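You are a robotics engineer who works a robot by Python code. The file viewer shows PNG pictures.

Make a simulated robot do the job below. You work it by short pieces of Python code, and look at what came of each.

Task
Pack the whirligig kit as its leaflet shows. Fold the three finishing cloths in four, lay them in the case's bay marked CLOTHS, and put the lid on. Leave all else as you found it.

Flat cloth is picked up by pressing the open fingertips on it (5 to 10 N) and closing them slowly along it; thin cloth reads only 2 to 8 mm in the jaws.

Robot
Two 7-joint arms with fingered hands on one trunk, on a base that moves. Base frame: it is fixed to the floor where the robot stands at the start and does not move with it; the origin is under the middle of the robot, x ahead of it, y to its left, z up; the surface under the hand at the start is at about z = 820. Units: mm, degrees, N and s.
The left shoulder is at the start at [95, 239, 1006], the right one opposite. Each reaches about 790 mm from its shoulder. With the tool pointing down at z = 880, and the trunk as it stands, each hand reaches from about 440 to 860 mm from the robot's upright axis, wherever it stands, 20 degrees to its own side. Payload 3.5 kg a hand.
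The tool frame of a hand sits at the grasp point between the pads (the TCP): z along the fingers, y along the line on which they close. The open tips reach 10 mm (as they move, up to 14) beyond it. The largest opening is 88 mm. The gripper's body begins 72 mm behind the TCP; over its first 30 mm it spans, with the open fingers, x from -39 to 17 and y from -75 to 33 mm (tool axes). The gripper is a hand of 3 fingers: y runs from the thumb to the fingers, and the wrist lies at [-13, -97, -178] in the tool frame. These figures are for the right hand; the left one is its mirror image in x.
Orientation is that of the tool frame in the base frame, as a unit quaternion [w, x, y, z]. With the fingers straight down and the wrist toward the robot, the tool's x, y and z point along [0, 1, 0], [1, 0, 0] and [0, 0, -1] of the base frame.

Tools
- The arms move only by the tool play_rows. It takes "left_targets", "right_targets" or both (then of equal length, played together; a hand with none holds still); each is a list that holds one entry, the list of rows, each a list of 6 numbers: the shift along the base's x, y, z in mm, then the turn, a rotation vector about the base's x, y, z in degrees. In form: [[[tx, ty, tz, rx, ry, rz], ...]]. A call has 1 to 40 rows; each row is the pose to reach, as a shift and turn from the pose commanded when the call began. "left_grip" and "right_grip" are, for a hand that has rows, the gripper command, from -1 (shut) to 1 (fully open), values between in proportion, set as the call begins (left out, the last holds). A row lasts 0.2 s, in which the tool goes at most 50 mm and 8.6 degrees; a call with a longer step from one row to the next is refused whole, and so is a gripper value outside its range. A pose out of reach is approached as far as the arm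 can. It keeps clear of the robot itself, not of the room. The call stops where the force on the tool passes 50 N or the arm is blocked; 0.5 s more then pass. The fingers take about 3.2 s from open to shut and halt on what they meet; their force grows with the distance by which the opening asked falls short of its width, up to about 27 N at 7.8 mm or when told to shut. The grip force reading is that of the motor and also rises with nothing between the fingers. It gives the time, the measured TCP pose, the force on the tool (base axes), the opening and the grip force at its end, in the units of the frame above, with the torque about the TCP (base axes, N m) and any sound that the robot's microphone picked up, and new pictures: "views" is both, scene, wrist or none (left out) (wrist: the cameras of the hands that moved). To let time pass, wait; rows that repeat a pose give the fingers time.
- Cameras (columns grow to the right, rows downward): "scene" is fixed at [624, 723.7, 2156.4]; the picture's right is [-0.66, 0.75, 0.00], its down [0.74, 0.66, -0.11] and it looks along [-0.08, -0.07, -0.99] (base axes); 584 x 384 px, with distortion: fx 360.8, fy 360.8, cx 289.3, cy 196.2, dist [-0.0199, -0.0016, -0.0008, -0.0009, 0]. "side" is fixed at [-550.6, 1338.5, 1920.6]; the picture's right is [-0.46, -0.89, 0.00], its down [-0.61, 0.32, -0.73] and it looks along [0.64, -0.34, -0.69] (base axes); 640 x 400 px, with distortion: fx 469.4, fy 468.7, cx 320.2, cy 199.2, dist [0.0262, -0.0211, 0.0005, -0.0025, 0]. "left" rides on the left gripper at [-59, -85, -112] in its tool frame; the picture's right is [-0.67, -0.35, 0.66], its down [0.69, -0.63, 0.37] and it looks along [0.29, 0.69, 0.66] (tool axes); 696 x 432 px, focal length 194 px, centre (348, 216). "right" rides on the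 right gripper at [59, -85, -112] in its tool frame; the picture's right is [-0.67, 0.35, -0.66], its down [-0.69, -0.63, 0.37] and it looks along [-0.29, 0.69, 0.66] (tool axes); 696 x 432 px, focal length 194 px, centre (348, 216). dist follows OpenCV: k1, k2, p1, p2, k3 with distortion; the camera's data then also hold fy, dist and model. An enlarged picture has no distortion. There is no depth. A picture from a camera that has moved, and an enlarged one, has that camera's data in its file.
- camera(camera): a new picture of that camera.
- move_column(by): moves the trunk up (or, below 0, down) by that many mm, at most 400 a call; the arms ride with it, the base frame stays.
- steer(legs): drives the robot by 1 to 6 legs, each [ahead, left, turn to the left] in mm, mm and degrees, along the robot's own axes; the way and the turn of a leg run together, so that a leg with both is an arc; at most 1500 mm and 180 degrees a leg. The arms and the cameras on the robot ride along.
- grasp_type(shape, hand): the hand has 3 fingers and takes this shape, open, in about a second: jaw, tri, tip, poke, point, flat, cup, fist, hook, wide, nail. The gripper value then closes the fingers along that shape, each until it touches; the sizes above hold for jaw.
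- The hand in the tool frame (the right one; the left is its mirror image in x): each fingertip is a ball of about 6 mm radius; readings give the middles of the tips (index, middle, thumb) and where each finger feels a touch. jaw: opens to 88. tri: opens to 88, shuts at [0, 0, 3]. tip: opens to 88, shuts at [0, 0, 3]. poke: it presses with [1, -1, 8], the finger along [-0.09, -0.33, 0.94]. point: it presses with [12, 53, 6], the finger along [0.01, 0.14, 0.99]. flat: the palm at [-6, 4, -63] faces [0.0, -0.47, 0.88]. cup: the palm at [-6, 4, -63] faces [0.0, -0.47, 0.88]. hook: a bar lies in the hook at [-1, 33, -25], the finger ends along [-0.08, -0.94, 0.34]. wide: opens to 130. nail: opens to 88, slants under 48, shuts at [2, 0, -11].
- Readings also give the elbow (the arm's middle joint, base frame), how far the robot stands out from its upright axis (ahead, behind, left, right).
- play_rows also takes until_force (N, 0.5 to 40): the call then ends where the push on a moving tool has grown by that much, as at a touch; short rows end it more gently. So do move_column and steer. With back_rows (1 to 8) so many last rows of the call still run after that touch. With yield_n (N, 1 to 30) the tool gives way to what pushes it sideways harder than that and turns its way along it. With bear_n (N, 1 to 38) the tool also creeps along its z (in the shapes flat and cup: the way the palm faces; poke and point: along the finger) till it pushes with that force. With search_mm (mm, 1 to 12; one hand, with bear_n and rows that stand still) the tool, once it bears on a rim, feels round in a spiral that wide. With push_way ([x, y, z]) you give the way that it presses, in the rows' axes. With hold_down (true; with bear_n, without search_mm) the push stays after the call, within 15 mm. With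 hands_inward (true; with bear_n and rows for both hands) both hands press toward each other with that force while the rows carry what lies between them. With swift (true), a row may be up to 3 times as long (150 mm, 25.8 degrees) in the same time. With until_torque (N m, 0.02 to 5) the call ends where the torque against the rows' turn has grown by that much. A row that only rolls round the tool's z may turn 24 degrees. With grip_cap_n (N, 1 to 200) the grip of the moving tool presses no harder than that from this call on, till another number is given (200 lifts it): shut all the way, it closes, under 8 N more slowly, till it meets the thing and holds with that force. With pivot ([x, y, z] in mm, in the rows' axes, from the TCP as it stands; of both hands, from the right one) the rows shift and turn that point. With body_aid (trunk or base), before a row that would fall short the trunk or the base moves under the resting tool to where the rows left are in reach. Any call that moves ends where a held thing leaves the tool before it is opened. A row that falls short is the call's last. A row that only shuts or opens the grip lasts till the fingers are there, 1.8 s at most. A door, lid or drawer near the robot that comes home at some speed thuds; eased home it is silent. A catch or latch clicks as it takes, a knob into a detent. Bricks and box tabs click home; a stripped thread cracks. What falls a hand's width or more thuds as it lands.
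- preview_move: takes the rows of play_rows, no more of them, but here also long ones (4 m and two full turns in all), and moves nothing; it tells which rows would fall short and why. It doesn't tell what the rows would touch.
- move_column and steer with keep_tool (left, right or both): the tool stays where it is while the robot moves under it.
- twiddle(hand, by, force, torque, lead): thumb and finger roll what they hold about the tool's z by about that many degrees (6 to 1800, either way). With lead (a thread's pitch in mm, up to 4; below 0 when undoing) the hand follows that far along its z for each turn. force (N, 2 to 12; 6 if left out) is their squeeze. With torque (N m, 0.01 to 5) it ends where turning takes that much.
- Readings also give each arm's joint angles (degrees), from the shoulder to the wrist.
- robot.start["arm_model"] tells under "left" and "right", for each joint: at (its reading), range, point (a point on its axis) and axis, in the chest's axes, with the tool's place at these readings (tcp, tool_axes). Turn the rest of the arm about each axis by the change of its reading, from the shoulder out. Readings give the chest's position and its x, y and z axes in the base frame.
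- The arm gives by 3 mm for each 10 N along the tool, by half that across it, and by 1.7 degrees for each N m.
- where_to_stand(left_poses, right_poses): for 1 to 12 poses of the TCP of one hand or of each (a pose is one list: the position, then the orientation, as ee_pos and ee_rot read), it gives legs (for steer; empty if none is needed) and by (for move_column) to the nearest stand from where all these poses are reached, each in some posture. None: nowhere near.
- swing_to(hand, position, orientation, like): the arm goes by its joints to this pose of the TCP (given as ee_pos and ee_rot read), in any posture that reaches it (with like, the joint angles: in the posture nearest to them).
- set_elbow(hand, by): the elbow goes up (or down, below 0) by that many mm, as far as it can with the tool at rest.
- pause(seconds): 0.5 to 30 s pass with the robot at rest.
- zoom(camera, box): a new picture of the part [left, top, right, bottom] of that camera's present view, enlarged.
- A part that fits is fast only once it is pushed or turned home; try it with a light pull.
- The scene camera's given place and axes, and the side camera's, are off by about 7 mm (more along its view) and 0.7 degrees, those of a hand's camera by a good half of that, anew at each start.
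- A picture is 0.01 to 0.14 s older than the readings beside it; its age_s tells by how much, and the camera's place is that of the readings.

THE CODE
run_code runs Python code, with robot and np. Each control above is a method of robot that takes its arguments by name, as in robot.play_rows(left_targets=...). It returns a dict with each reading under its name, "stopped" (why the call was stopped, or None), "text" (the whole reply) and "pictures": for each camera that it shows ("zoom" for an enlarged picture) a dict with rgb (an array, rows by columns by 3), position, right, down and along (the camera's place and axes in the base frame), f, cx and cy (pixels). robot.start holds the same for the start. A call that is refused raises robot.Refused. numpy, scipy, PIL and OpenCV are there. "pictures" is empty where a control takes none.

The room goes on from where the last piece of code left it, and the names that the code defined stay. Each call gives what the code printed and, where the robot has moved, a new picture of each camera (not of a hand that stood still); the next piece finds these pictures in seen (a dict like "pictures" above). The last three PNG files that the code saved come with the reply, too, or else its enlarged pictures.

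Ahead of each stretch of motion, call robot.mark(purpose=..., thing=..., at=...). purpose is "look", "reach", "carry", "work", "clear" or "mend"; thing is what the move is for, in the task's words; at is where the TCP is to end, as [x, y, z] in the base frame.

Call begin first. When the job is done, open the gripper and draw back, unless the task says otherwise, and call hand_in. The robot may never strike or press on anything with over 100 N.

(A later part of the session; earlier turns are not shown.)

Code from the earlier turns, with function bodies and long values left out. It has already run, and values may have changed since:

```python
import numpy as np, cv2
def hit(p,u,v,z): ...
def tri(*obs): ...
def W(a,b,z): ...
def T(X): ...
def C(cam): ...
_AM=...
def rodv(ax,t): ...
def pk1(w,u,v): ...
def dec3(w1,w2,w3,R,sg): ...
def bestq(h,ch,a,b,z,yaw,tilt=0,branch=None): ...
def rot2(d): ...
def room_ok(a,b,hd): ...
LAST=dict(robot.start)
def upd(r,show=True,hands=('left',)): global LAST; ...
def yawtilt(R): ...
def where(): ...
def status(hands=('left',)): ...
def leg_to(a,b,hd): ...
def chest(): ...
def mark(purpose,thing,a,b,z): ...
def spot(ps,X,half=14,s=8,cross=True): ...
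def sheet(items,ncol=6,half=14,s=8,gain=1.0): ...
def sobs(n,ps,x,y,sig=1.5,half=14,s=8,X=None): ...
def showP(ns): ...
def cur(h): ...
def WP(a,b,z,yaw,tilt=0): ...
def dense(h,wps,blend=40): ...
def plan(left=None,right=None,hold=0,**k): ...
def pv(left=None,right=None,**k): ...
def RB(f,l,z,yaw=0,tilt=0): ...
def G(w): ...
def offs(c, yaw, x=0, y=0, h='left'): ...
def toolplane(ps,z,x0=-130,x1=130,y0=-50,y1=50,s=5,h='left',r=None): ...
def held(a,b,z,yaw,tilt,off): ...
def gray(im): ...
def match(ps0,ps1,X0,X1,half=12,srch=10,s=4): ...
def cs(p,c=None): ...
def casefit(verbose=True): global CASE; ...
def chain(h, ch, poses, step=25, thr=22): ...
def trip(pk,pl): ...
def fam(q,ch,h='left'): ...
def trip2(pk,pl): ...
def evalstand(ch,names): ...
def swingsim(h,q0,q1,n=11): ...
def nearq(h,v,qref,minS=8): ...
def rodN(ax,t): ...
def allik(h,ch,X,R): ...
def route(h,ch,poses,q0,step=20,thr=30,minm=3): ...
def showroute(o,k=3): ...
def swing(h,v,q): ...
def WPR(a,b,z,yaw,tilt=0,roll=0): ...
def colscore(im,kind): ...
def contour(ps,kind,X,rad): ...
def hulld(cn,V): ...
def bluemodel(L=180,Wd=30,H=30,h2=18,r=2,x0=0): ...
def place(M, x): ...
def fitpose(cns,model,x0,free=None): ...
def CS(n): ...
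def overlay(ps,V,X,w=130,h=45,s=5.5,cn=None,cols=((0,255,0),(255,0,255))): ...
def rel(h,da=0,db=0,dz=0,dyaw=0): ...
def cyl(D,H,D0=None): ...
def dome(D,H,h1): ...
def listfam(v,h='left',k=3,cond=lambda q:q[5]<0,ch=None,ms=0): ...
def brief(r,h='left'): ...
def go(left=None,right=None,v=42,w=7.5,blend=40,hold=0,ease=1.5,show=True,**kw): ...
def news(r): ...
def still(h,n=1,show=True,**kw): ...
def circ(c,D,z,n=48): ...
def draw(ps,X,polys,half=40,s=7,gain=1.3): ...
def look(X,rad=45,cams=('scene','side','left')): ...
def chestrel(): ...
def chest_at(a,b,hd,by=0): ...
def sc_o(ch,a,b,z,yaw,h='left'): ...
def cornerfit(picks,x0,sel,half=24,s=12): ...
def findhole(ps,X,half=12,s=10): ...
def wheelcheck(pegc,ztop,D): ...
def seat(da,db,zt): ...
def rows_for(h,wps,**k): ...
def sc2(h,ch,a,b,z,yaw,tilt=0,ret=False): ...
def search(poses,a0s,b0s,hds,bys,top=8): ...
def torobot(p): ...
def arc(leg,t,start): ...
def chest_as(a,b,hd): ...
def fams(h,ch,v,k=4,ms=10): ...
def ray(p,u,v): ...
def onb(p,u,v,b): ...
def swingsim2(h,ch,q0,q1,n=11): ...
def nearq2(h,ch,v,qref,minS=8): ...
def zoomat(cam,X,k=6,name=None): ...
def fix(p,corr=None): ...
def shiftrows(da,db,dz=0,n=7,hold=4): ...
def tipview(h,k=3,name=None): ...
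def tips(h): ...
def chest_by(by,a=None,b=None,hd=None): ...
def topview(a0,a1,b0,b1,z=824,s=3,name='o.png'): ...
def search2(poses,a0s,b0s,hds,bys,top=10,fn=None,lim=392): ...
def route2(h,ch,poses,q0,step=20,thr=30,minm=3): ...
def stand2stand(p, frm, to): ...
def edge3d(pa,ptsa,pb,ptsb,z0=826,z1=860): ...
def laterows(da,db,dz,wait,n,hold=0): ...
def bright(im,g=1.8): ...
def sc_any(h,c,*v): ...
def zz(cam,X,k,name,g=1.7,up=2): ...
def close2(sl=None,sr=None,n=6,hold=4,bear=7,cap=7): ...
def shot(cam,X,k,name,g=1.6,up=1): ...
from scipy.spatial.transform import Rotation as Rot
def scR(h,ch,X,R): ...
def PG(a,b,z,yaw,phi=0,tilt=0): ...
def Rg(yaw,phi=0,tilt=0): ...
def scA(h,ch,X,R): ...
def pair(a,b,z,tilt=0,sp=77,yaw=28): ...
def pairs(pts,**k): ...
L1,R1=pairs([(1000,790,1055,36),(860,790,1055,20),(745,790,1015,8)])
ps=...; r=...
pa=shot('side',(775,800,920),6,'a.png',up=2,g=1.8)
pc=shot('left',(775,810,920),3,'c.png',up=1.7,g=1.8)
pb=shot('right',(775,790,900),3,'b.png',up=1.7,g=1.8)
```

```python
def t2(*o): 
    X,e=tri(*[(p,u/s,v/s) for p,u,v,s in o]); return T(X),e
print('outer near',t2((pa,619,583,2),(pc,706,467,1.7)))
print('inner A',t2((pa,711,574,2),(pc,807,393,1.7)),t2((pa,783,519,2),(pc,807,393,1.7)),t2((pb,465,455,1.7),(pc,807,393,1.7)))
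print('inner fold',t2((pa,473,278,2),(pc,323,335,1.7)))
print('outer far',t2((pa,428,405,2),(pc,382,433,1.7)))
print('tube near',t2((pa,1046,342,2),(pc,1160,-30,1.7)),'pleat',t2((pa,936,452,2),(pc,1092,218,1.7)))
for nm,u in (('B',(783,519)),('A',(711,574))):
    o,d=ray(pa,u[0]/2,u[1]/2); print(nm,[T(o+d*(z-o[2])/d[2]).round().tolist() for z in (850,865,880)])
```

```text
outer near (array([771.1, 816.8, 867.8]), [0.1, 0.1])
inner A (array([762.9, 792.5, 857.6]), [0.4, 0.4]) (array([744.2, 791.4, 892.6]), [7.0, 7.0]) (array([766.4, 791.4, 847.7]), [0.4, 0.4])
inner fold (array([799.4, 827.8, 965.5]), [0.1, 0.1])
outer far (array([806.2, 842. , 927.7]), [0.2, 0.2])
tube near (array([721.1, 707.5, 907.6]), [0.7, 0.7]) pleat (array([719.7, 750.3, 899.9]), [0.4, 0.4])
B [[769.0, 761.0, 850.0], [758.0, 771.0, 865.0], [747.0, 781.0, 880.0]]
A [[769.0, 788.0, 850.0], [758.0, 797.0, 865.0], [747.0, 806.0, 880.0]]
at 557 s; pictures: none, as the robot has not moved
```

```python
XR,RR=cur('right'); XL,RL=cur('left'); ax=W(1000,0,0.)/1000
def about(th,dz,k=1.0,X0=None,R0=None):
    X0=XL if X0 is None else X0; R0=RL if R0 is None else R0
    Q=Rot.from_rotvec(-ax*np.radians(th)); Qk=Rot.from_rotvec(-ax*np.radians(th*k))
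    return (XR+[0,0,dz]+Q.apply(X0-XR),Qk*R0)
L1=[about(20,22),about(42,44),about(62,55)]
Qr=lambda th: Rot.from_rotvec(-ax*np.radians(th))*RR
R1=[(XR+[0,0,22],Qr(6)),(XR+[0,0,44],Qr(13)),(XR+[0,0,55],Qr(20))]
print([T(p[0]).round() for p in L1], T(L1[-1][1].apply([0,0,1000.])).round())
ch=chest(); print(scA('left',ch,T(L1[-1][0]),L1[-1][1]),scA('right',ch,T(R1[-1][0]),R1[-1][1]))
r=pv(L1,R1,v=20,w=5)
```

```text
[array([ 791.,  808., 1011.]), array([ 791.,  793., 1008.]), array([ 791.,  772., 1002.])] [ 122. -906. -405.]
(32, array([ 92.,  66., -52., 128.,  34., -38., 130.]), array([ 627., 1223.,  967.])) (35, array([ 133.,   52.,  -57.,   99.,  128., -129.,   87.]), array([ 651.,  473., 1120.]))
14 rows: every row is in reach
at 557 s; pictures: scene, side
```

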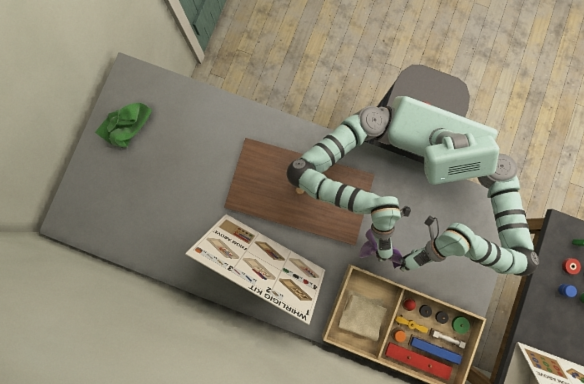

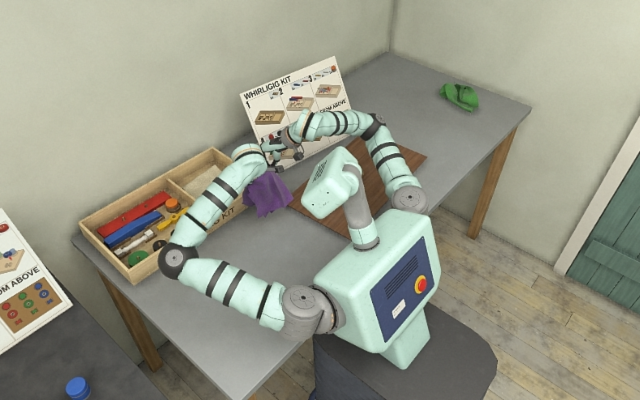

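```python
mark('mend','purple finishing cloth',791,772,1002)
go(L1,R1,v=20,w=5,hold=2)
print(LAST['left_fingertips'],LAST['right_fingertips'])
pa=shot('side',(785,740,980),5,'a.png',up=1.8,g=1.8); pc=shot('left',(785,740,970),1.8,'c.png',up=1.5,g=1.8); pb=shot('right',(785,730,970),1.6,'b.png',up=1.5,g=1.8)
```

```text
t 561.0 stopped: stopped in row 13 (left hand): the arm was blocked; the commanded pose is now the measured one base [246.4 795.4   0.1] chest z 974.1
  left [ 786.7  782.6 1012.3] yaw/tilt/roll (np.float64(-11.5), 29.1, -43.7) F [ 0.3 -1.  -2.1] w 0.0 gf 7.3 q [ 79  52 -27 128  65 -62  98] elbow [ 638. 1189.  895.]
  right [ 789.6  736.  1067.3] yaw/tilt/roll (np.float64(27.9), 0.3, -15.3) F [ 0.   0.  -0.5] w 0.0 gf 7.4 q [ 132   54  -58  101  126 -124   86] elbow [ 643.  464. 1123.]
  >> {'the left forearm leant on something, up to 96 N': '', 'hardest press of base, trunk or arm so far': '66 N', 'stopped in row 13 (left hand)': 'the arm was blocked; the commanded pose is now the measured one'}
[[-6.2, 2.2, 3.4], [9.6, 0.6, 3.6], [0.1, -8.9, 3.9]] [[5.7, 3.9, 4.5], [-9.5, 3.0, 5.2], [0.8, -9.0, 3.6]]
at 563 s; hardest press of base, trunk or arm so far: 66 N; pictures: scene, right, left, side, a.png, c.png, b.png
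```

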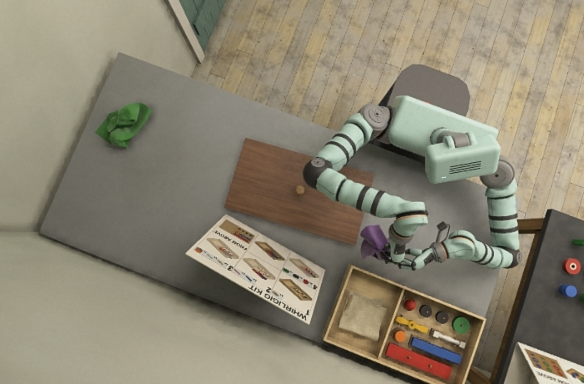

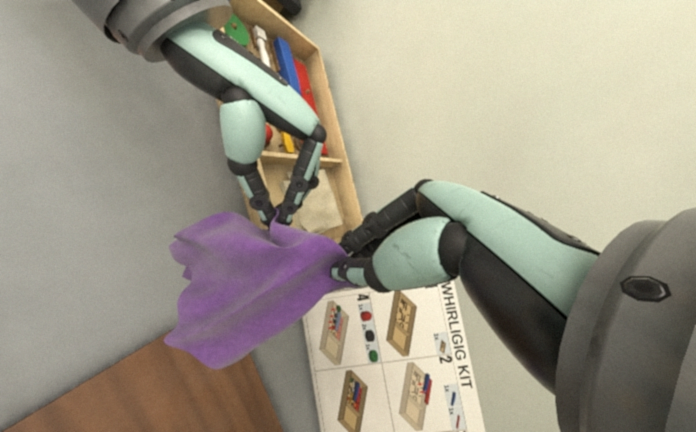

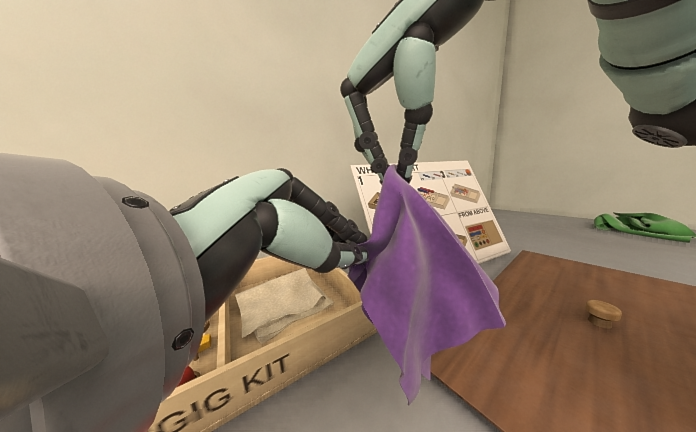

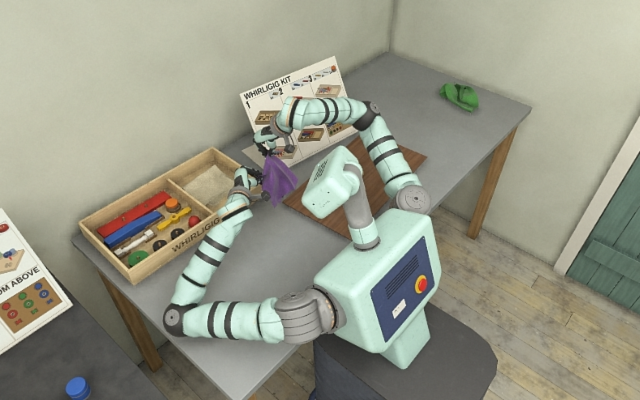

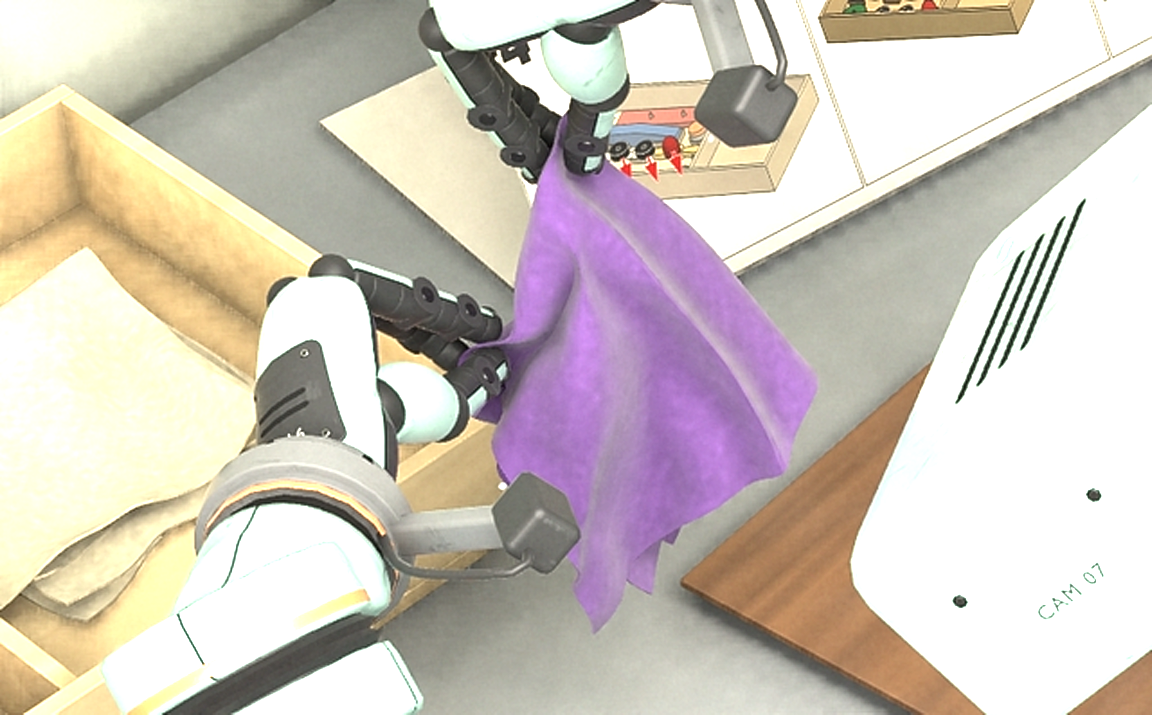

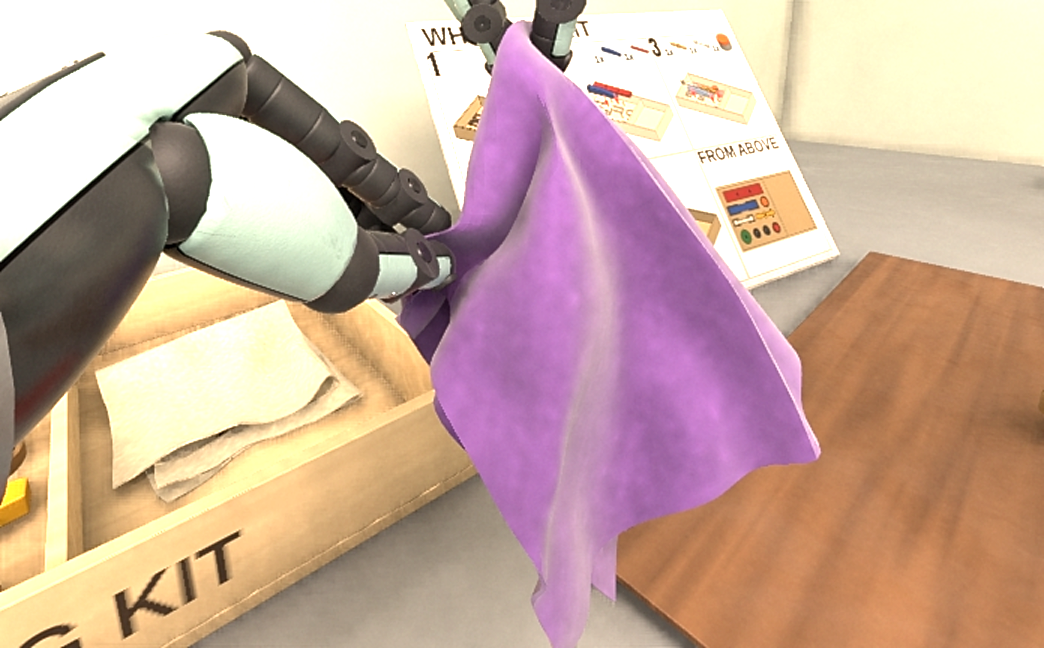

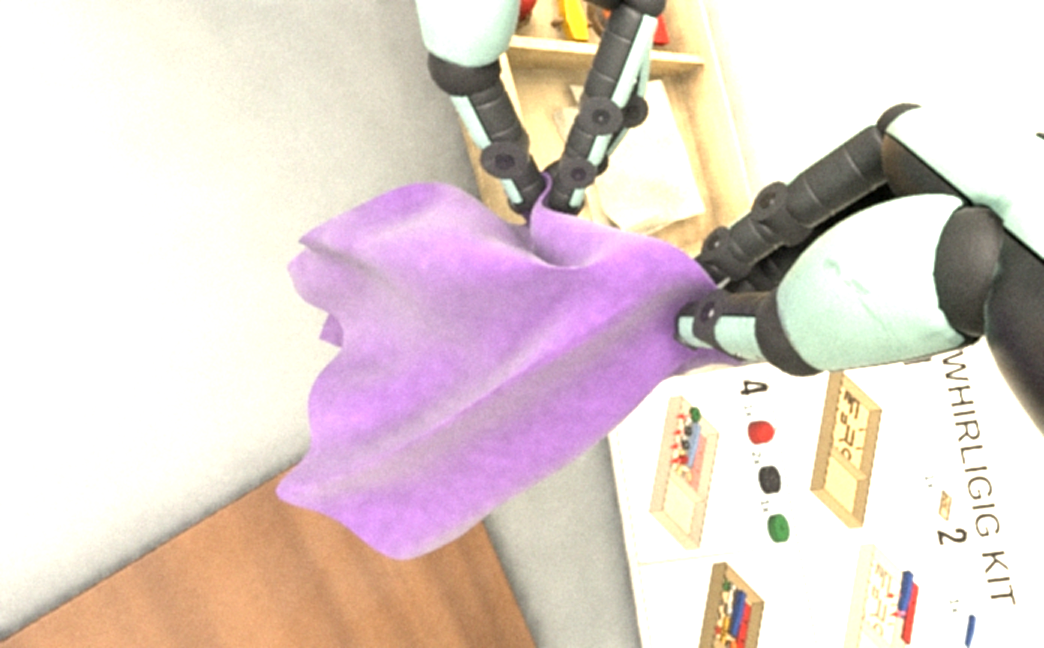

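```python
mark('mend','left elbow off the table',787,783,1012)
r=robot.set_elbow(hand='left',by=130); upd(r,True,['left','right']); news(r); print(r['text'][-600:])
print(LAST['left_fingertips'],LAST['right_fingertips'])
```

```text
t 564.0 stopped: None base [246.3 795.3   0.1] chest z 973.1
  left [ 787.5  783.  1011.9] yaw/tilt/roll (np.float64(-11.4), 29.0, -43.9) F [ 0.2 -0.4 -1.9] w 0.0 gf 6.7 q [104  72 -61 129  46 -38 122] elbow [ 614. 1232. 1022.]
  right [ 790.6  736.5 1065.9] yaw/tilt/roll (np.float64(27.9), 0.2, -15.3) F [-0.  -1.4  0.6] w 0.0 gf 7.1 q [ 132   54  -58  101  126 -124   86] elbow [ 643.  464. 1122.]
  >> {'hardest press of base, trunk or arm so far': '66 N'}
0.6]
right_ft_torque: [0.09, 0.21, 0.29]
right_grip_width: 0.0
right_grip_force: 7.1
right_shape: jaw
right_fingertips: [[5.7, 3.9, 4.5], [-9.5, 3.0, 5.2], [0.8, -9.0, 3.6]]
right_joint angles: [132.1, 54.3, -57.7, 100.9, 125.6, -123.5, 85.5]
right_elbow: [433.0, 664.0, 1122.0]
trunk travel left (down, up): [-71.0, 383.0]
robot x, y, heading: [-56.5, 830.7, 21.2]
stands out: [580.0, 250.0, 500.0, 400.0]
chest position: [27.3, 862.7, 973.1]
chest axes: [[0.8623, 0.334, -0.3806], [-0.3614, 0.9324, -0.0005], [0.3548, 0.138, 0.9247]]
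hardest press of base, trunk or arm so far: 66 N
stops so far: 2
[[-6.2, 2.2, 3.4], [9.6, 0.6, 3.6], [0.1, -8.9, 3.9]] [[5.7, 3.9, 4.5], [-9.5, 3.0, 5.2], [0.8, -9.0, 3.6]]
at 564 s; hardest press of base, trunk or arm so far: 66 N; pictures: scene, side
```

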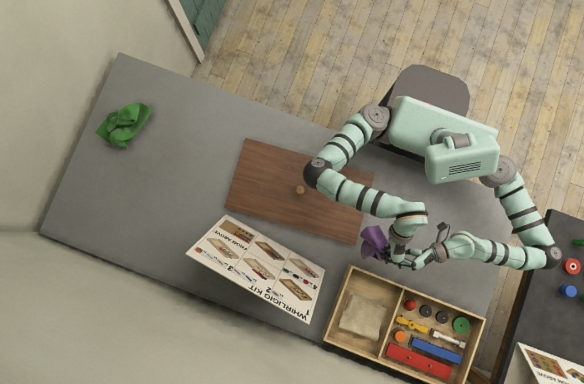

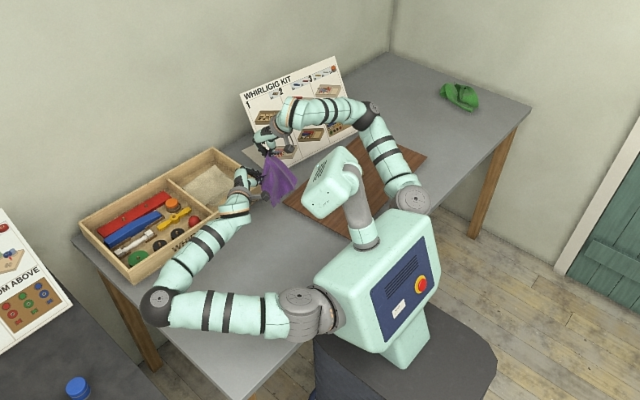

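```python
print({k:(np.shape(v)) for k,v in _AM['left'].items()}); print(_AM['left']['rng'].T)
def fk(h,q,ch):
    m=_AM[h]; R=np.eye(3); t=np.zeros(3); axs=[];pts=[]
    for i in range(7):
        a=R@m['ax'][i]; p=R@m['pt'][i]+t; axs.append(a); pts.append(p)
        Ri=Rot.from_rotvec(a*np.radians(q[i]-m['at'][i])).as_matrix(); R=Ri@R; t=Ri@(t-p)+p
    am=robot.start['arm_model'][h]
    X=R@np.array(am['tcp'],float)+t; Rt=R@m['R']; cp,cR=ch
    axs=np.array(axs)@cR.T; pts=np.array(pts)@cR.T+cp; X=cR@X+cp
    J=np.vstack([np.cross(axs,X-pts).T,axs.T])
    return X,Rot.from_matrix(cR@Rt),J,pts
ch=chest(); X,R,J,pts=fk('left',LAST['left_joint angles'],ch); print(X-cur('left')[0],(R*cur('left')[1].inv()).magnitude(),T(pts[3]),T(LAST['left_elbow']))
def sim(h,q0,poses,ch,wts=None,null=0,qr=None,n=12):
    q=np.array(q0,float); out=[]; Wm=np.ones(7) if wts is None else np.array(wts,float)
    X0,R0,_,_=fk(h,q,ch)
    for Xg,Rg_ in poses:
        dR=(Rg_*R0.inv()).as_rotvec()
        for t in np.arange(1,n+1)/n:
            Xt=X0+(Xg-X0)*t; Rt=Rot.from_rotvec(dR*t)*R0
            for it in range(3):
                X,R,J,pts=fk(h,q,ch); e=np.r_[(Xt-X)/300,(Rt*R.inv()).as_rotvec()]; Js=J.copy(); Js[:3]/=300
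                Jw=Js*Wm; dq=Wm*(Js.T@np.linalg.solve(Js@Jw.T+1e-4*np.eye(6),e))
                q=q+np.degrees(dq)
            out.append((q.copy(),T(fk(h,q,ch)[3][3])))
        X0,R0=Xg,Rg_
    return out
o=sim('left',[118,54,-49,110,110,-106,88],L1[:2]+[cur('left')],ch); print('pred',o[-1][0].round(),o[-1][1].round(),' real [79 52 -27 128 65 -62 98] 895')
o=sim('right',[115,60,-46,114,112,-107,88],[cur('right')],ch); print('pred',o[-1][0].round(),o[-1][1].round(),' real [132 54 -58 101 126 -124 86] 1123')
c1=chest_by(0,199.8,799.1,1.5); La,Ra=pairs([(900,790,1058,28),(1060,790,1020,44)])
o=sim('left',[120,52,-50,111,103,-107,95],La,c1); print('pred',o[-1][0].round(),o[-1][1].round(),' real [109 29 -38 44 67 -37 14] 987')
o=sim('right',[111,64,-41,114,108,-100,76],Ra,c1); print('pred',o[-1][0].round(),o[-1][1].round(),' real [105 35 -36 52 65 -40 18] 975')
```

```text
{'at': (7,), 'pt': (7, 3), 'ax': (7, 3), 'tcp': (3,), 'R': (3, 3), 'rng': (7, 2), 'es': (129,), 'wv': (129, 3), 'ds': (129,), 'woff': (3,)}
[[ -66.  -23. -147.    2. -164. -164. -172.]
 [ 170.  147.  147.  144.  164.  164.  172.]]
[-1.8 -2.6  3.1] 0.004403241947239663 [ 615.4 1230.1 1022.3] [ 613.5 1231.7 1022. ]
pred [ 78.  50. -25. 127.  66. -64.  96.] [ 640. 1183.  882.]  real [79 52 -27 128 65 -62 98] 895
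pred [ 131.   54.  -57.  100.  125. -124.   86.] [ 649.  465. 1118.]  real [132 54 -58 101 126 -124 86] 1123
pred [109.  28. -39.  41.  68. -35.  12.] [ 647. 1042.  989.]  real [109 29 -38 44 67 -37 14] 987
pred [104.  35. -37.  51.  66. -39.  17.] [657. 530. 974.]  real [105 35 -36 52 65 -40 18] 975
at 564 s; hardest press of base, trunk or arm so far: 66 N; pictures: none, as the robot has not moved
```

```python
def predict(h,rows):
    ch=chest(); X0,R0=cur(h); q0=LAST[h+'_joint angles']; Xf,Rf,_,_=fk(h,q0,ch)
    poses=[(Xf+np.array(r[:3]),Rot.from_rotvec(np.radians(r[3:]))*Rf) for r in rows]
    o=sim(h,q0,poses,ch,n=2); Q=np.array([x[0] for x in o]); E=np.array([x[1] for x in o]); rng=_AM[h]['rng']
    mg=np.minimum(Q-rng[:,0],rng[:,1]-Q).min(0)
    return dict(zmin=E[:,2].min().round(),bmin=E[:,1].min().round(),q=Q[-1].round(),E=E[-1].round(),mg=mg.round(),q6min=np.abs(Q[:,5]).min().round(),Q=Q,Es=E)
def check(left=None,right=None,zlim=920,**k):
    a=plan(left,right,**k); ok=True
    for h in ('left','right'):
        if h+'_targets' in a:
            p=predict(h,a[h+'_targets'][0]); print(' ',h,'elbow zmin',p['zmin'],'bmin',p['bmin'],'end',p['E'],'q',p['q'],'min margin',p['mg'].min(),'j',p['mg'].argmin()+1,'|q6|min',p['q6min'])
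            if p['zmin']<zlim or p['bmin']<-405 or p['mg'].min()<4: ok=False
    r=robot.preview_move(**a); t=' | '.join(l for l in r['text'].split('\n') if 'fingertips' not in l); print(' ',len(list(a.values())[0][0]),'rows:',t)
    return ok and 'every row' in t
def go2(left=None,right=None,v=42,w=7.5,blend=40,hold=0,zlim=920,**kw):
    if not check(left,right,zlim,v=v,w=w,blend=blend,ease=1.5): print('NOT RUN'); return None
    return go(left,right,v=v,w=w,blend=blend,hold=hold,**kw)
pc=shot('left',(787,785,985),4,'c.png',up=1.6,g=1.8); pa=shot('side',(785,760,970),6,'a.png',up=1.8,g=1.8); ps=shot('scene',(785,760,1000),6,'s.png',up=1.8,g=1.8)
```

```text
at 565 s; hardest press of base, trunk or arm so far: 66 N; pictures: c.png, a.png, s.png
```

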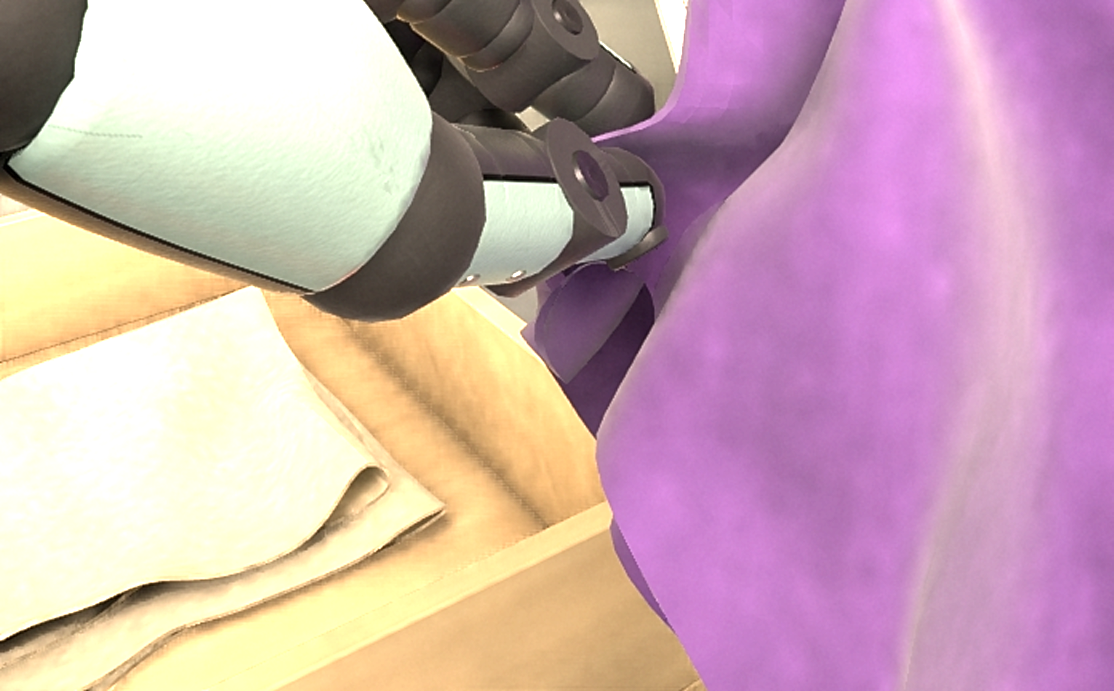

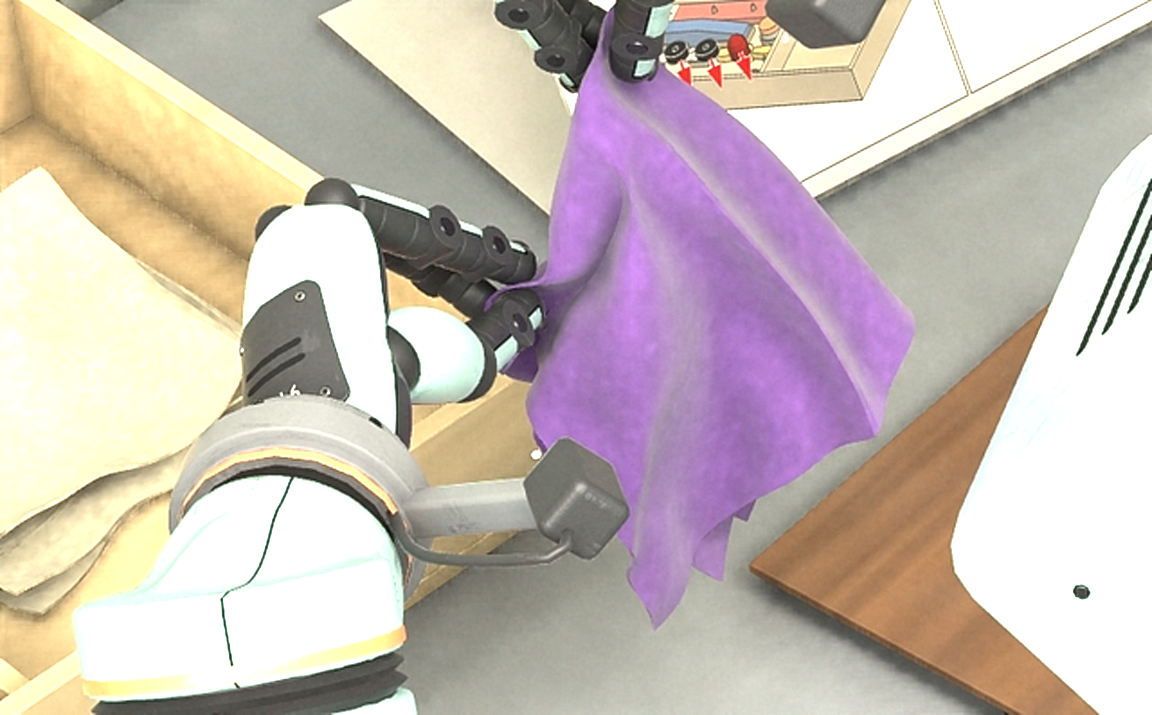

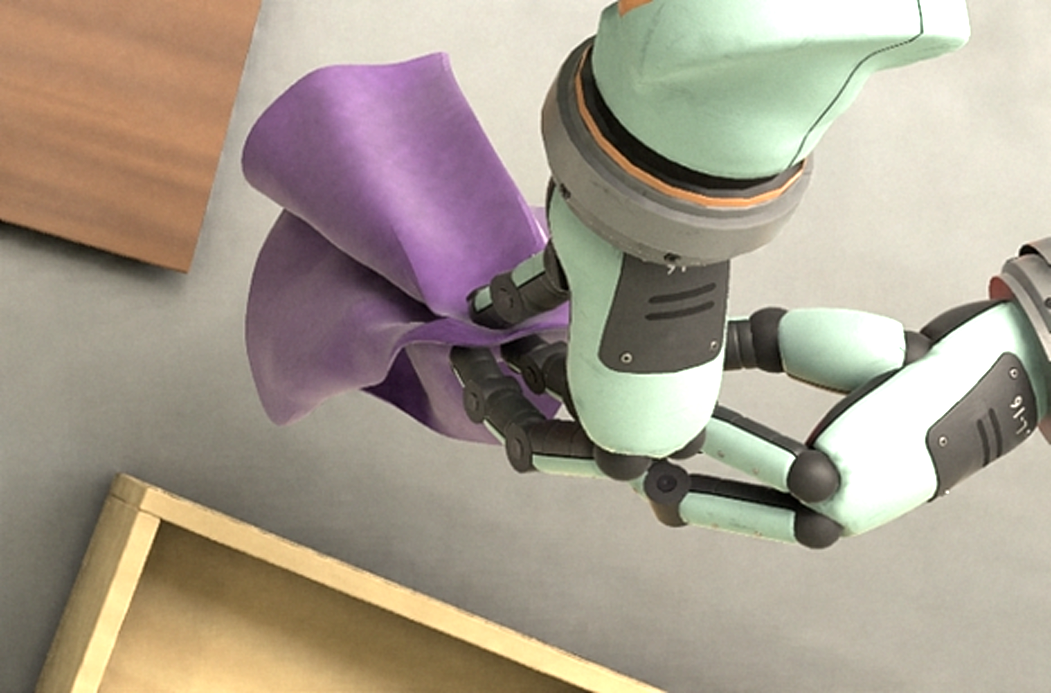

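```python
mark('mend','purple finishing cloth',675,770,1150)
r=robot.steer(legs=[leg_to(135,790,2)]); upd(r,True,['left','right']); news(r)
if not r['stopped']:
    r=robot.move_column(by=145); upd(r,True,['left','right']); news(r)
print(LAST['left_fingertips'],LAST['right_fingertips'])
ps=C('scene'); print('neighbour table corner',T(hit(fix(ps),547,210,820)),T(hit(fix(ps),497,384,820)),'my table left',T(hit(fix(ps),517,198,820)),T(hit(fix(ps),470,384,820)))
```

```text
t 566.6 stopped: None base [136.5 787.1   1.8] chest z 973.2
  left [ 677.   795.5 1011.5] yaw/tilt/roll (np.float64(-9.6), 29.0, -43.8) F [-0.5 -1.8 -2.5] w 0.0 gf 6.7 q [104  72 -61 129  46 -38 122] elbow [ 488. 1239. 1022.]
  right [ 681.8  749.2 1065.6] yaw/tilt/roll (np.float64(29.8), 0.2, -15.2) F [ 0.5 -2.8 -0.5] w 0.0 gf 7.0 q [ 132   54  -58  101  126 -124   86] elbow [ 543.  471. 1122.]
  >> {'hardest press of base, trunk or arm so far': '66 N'}
t 569.1 stopped: None base [136.6 787.1   1.8] chest z 1138.2
  left [ 677.9  795.4 1155.6] yaw/tilt/roll (np.float64(-9.7), 28.8, -44.0) F [-0.8 -0.7 -3.6] w 0.0 gf 7.0 q [ 74  54 -45 113  60 -38  91] elbow [ 446. 1208. 1108.]
  right [ 683.2  748.9 1209.1] yaw/tilt/roll (np.float64(29.7), 0.3, -15.1) F [-0.1 -1.1  0. ] w 0.0 gf 7.0 q [ 122   51  -72   91  115 -100   67] elbow [ 470.  474. 1306.]
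  >> {'hardest press of base, trunk or arm so far': '66 N'}
[[-6.2, 2.2, 3.4], [9.6, 0.6, 3.6], [0.1, -8.9, 3.9]] [[5.7, 3.9, 4.5], [-9.5, 3.0, 5.2], [0.8, -9.0, 3.6]]
neighbour table corner [ 413.3 1329.2  820. ] [1082.  1341.9  820. ] my table left [ 410.7 1207.2  820. ] [1115.8 1249.   820. ]
at 570 s; hardest press of base, trunk or arm so far: 66 N; pictures: scene, right, left, side
```

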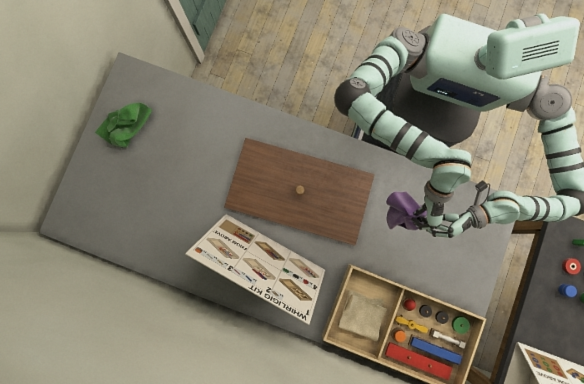

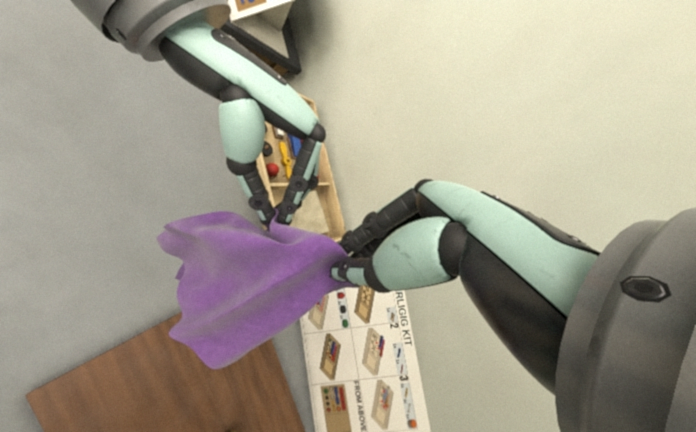

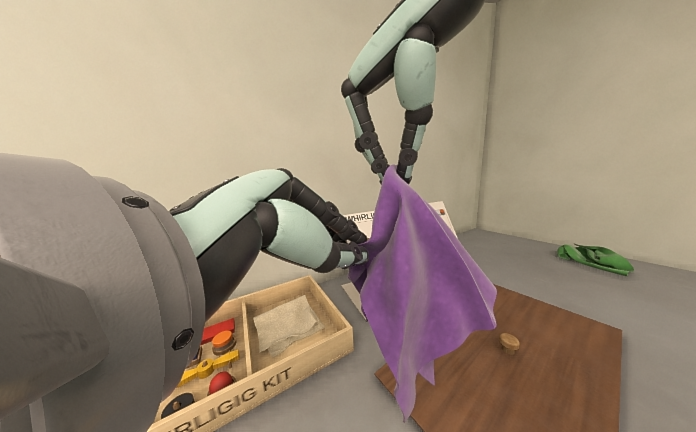

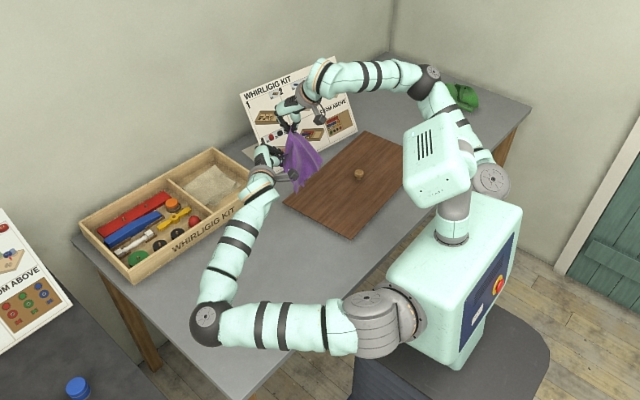

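```python
def Rzy(z,y):
    z=np.array(z,float); z/=np.linalg.norm(z); y=np.array(y,float); y-=z*(y@z); y/=np.linalg.norm(y); x=np.cross(y,z)
    return Rot.from_matrix(np.c_[W(*x*1000)/1000,W(*y*1000)/1000,W(*z*1000)/1000])
def axes(h):
    R=cur(h)[1]; return {n:(T(R.apply(np.array(v)*1000.))/1000) for n,v in (('x',[1,0,0]),('y',[0,1,0]),('z',[0,0,1]))}
XL,RL=cur('left'); print([T(RL.apply(np.eye(3)[i]*100)) for i in range(3)])
RA=Rzy((0.15,-0.87,-0.47),(1,0.15,0))
L1=[(XL+RL.apply([0,0,-3.]),RL),(XL+RL.apply([0,0,-45.]),RL),(W(665,860,1060.),RA)]
check(L1,None,v=26,blend=15)
```

```text
[array([ 47.9,  53.8, -69.4]), array([ 86.4, -14.7,  48.2]), array([ 15.7, -83. , -53.5])]
  left elbow zmin 1067.0 bmin 1209.0 end [ 401. 1246. 1067.] q [ 59.  60. -41. 122.  59. -52. 123.] min margin 22.0 j 4 |q6|min 36.0
  8 rows: every row is in reach
at 570 s; hardest press of base, trunk or arm so far: 66 N; pictures: scene, side
```

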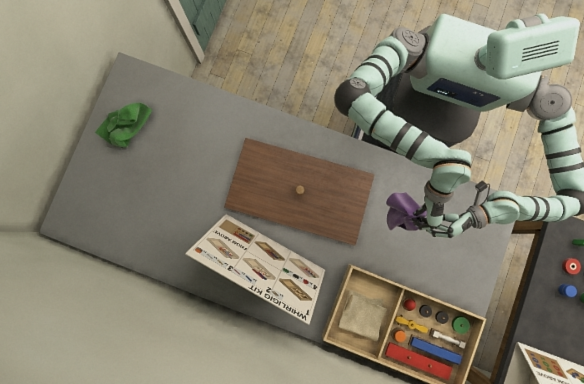

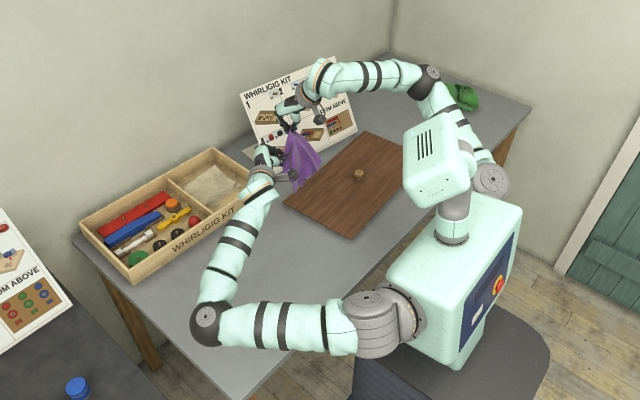

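```python
def go2(left=None,right=None,v=42,w=7.5,blend=40,hold=0,zlim=920,pre=0,show=True,**kw):
    if not check(left,right,zlim,v=v,w=w,blend=blend,ease=1.5): print('NOT RUN'); return None
    a=plan(left,right,hold=hold,v=v,w=w,blend=blend,ease=1.5)
    a={k:[[[0.]*6]*pre+x[0]] for k,x in a.items()}
    r=robot.play_rows(**a,**kw); upd(r,show,[h for h,x in(('left',left),('right',right)) if x])
    new={k:v for k,v in r.items() if k not in robot.start and 'joints allow' not in k and 'mean force' not in k and k!='stops so far' and 'hardest' not in k}
    if new: print('  >>',new)
    return r
mark('reach','purple finishing cloth',665,860,1060)
go2(L1[1:],None,v=26,blend=15,pre=2,hold=2,left_grip=G(34))
pc=shot('left',(680,750,1070),2,'c.png',up=1.6,g=1.7); pa=shot('side',(680,750,1090),6,'a.png',up=1.8,g=1.7); pb=shot('right',(680,750,1060),2.5,'b.png',up=1.5,g=1.7)
```

```text
left elbow zmin 1067.0 bmin 1209.0 end [ 401. 1246. 1067.] q [ 59.  60. -41. 122.  59. -52. 123.] min margin 22.0 j 4 |q6|min 36.0
  8 rows: every row is in reach
t 574.4 stopped: None base [136.6 787.1   1.8] chest z 1138.3
  left [ 663.3  859.6 1061.3] yaw/tilt/roll (np.float64(9.4), 0.7, -61.7) F [ 1.2 -2.2 -2.4] w 32.8 gf 0.1 q [ 59  59 -40 122  59 -53 123] elbow [ 399. 1246. 1065.]
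at 574 s; hardest press of base, trunk or arm so far: 66 N; pictures: scene, left, side, c.png, a.png, b.png
```

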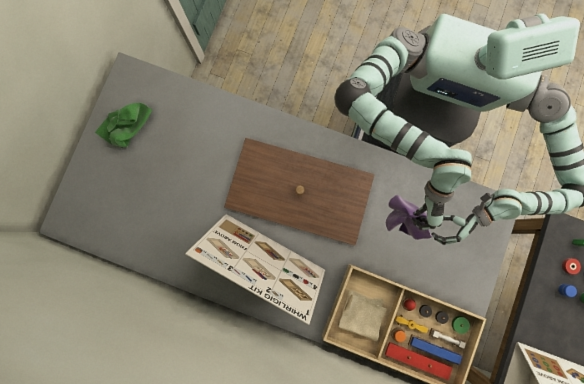

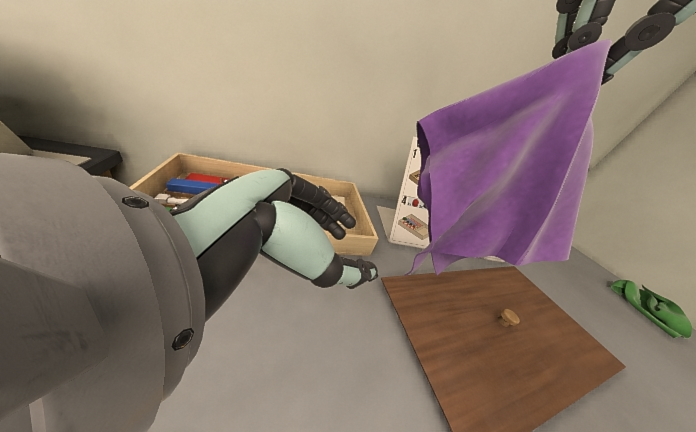

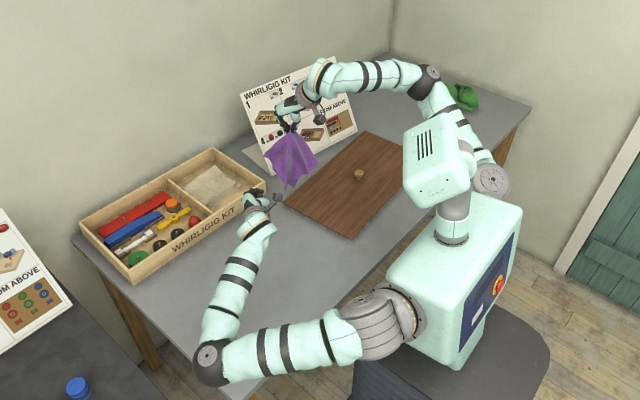

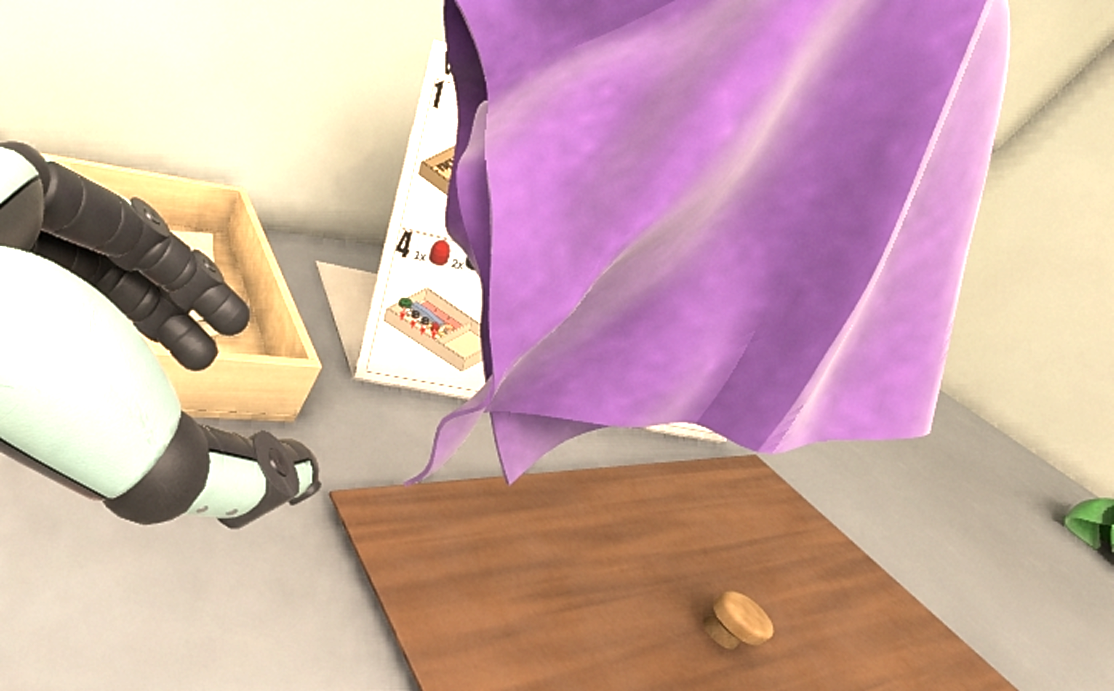

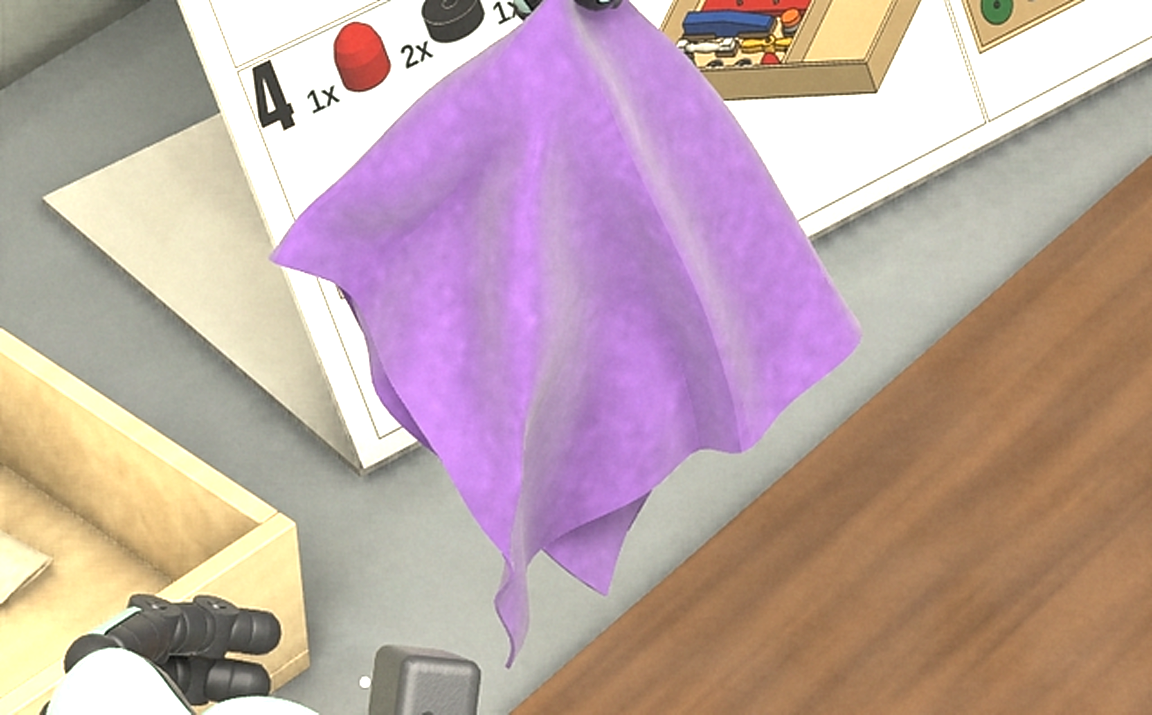

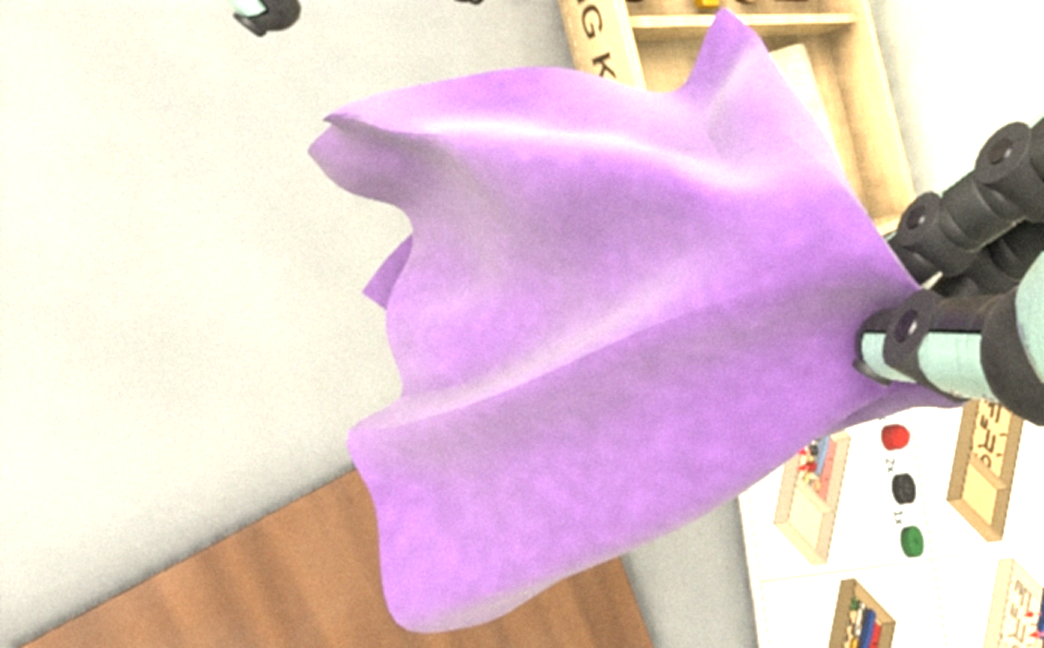

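```python
print('C1',t2((pc,405,484,1.6),(pb,308,151,1.5)),t2((pa,508,667,1.8),(pb,308,151,1.5)))
print('side edge kink',t2((pc,486,405,1.6),(pb,325,118,1.5)),t2((pa,503,555,1.8),(pb,325,118,1.5)),t2((pc,437,425,1.6),(pb,325,118,1.5)))
print('bottom kink',t2((pc,490,410,1.6),(pb,410,215,1.5)),t2((pa,541,550,1.8),(pb,410,215,1.5)))
print('inner',t2((pc,509,484,1.6),(pb,362,291,1.5)),t2((pa,606,595,1.8),(pb,362,291,1.5)))
print('outer fold',t2((pa,270,258,1.8),(pb,724,8,1.5)))
Xc=tri((pc,405/1.6,484/1.6),(pb,308/1.5,151/1.5))[0]
pc=shot('left',T(Xc)+[0,0,20],6,'c.png',up=1.5,g=1.7); pb=shot('right',T(Xc)+[0,0,20],6,'b.png',up=1.5,g=1.4); ps=shot('scene',T(Xc)+[0,0,20],6,'s.png',up=1.8,g=1.7)
```

```text
C1 (array([ 643.9,  813.7, 1048.3]), [0.1, 0.1]) (array([ 644.4,  813.9, 1047.2]), [0.4, 0.4])
side edge kink (array([ 637.2,  816.2, 1085.9]), [0.2, 0.2]) (array([ 638.2,  816.7, 1090.1]), [2.3, 2.3]) (array([ 642. ,  818.5, 1072.9]), [0.4, 0.4])
bottom kink (array([ 656.1,  789.7, 1065.2]), [0.7, 0.7]) (array([ 656.7,  789.7, 1063.8]), [0.6, 0.6])
inner (array([ 648.7,  772.3, 1041.9]), [0.1, 0.1]) (array([ 649.8,  772.5, 1040.1]), [0.4, 0.4])
outer fold (array([ 709.8,  823.4, 1149.8]), [0.5, 0.5])
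at 574 s; hardest press of base, trunk or arm so far: 66 N; pictures: c.png, b.png, s.png
```

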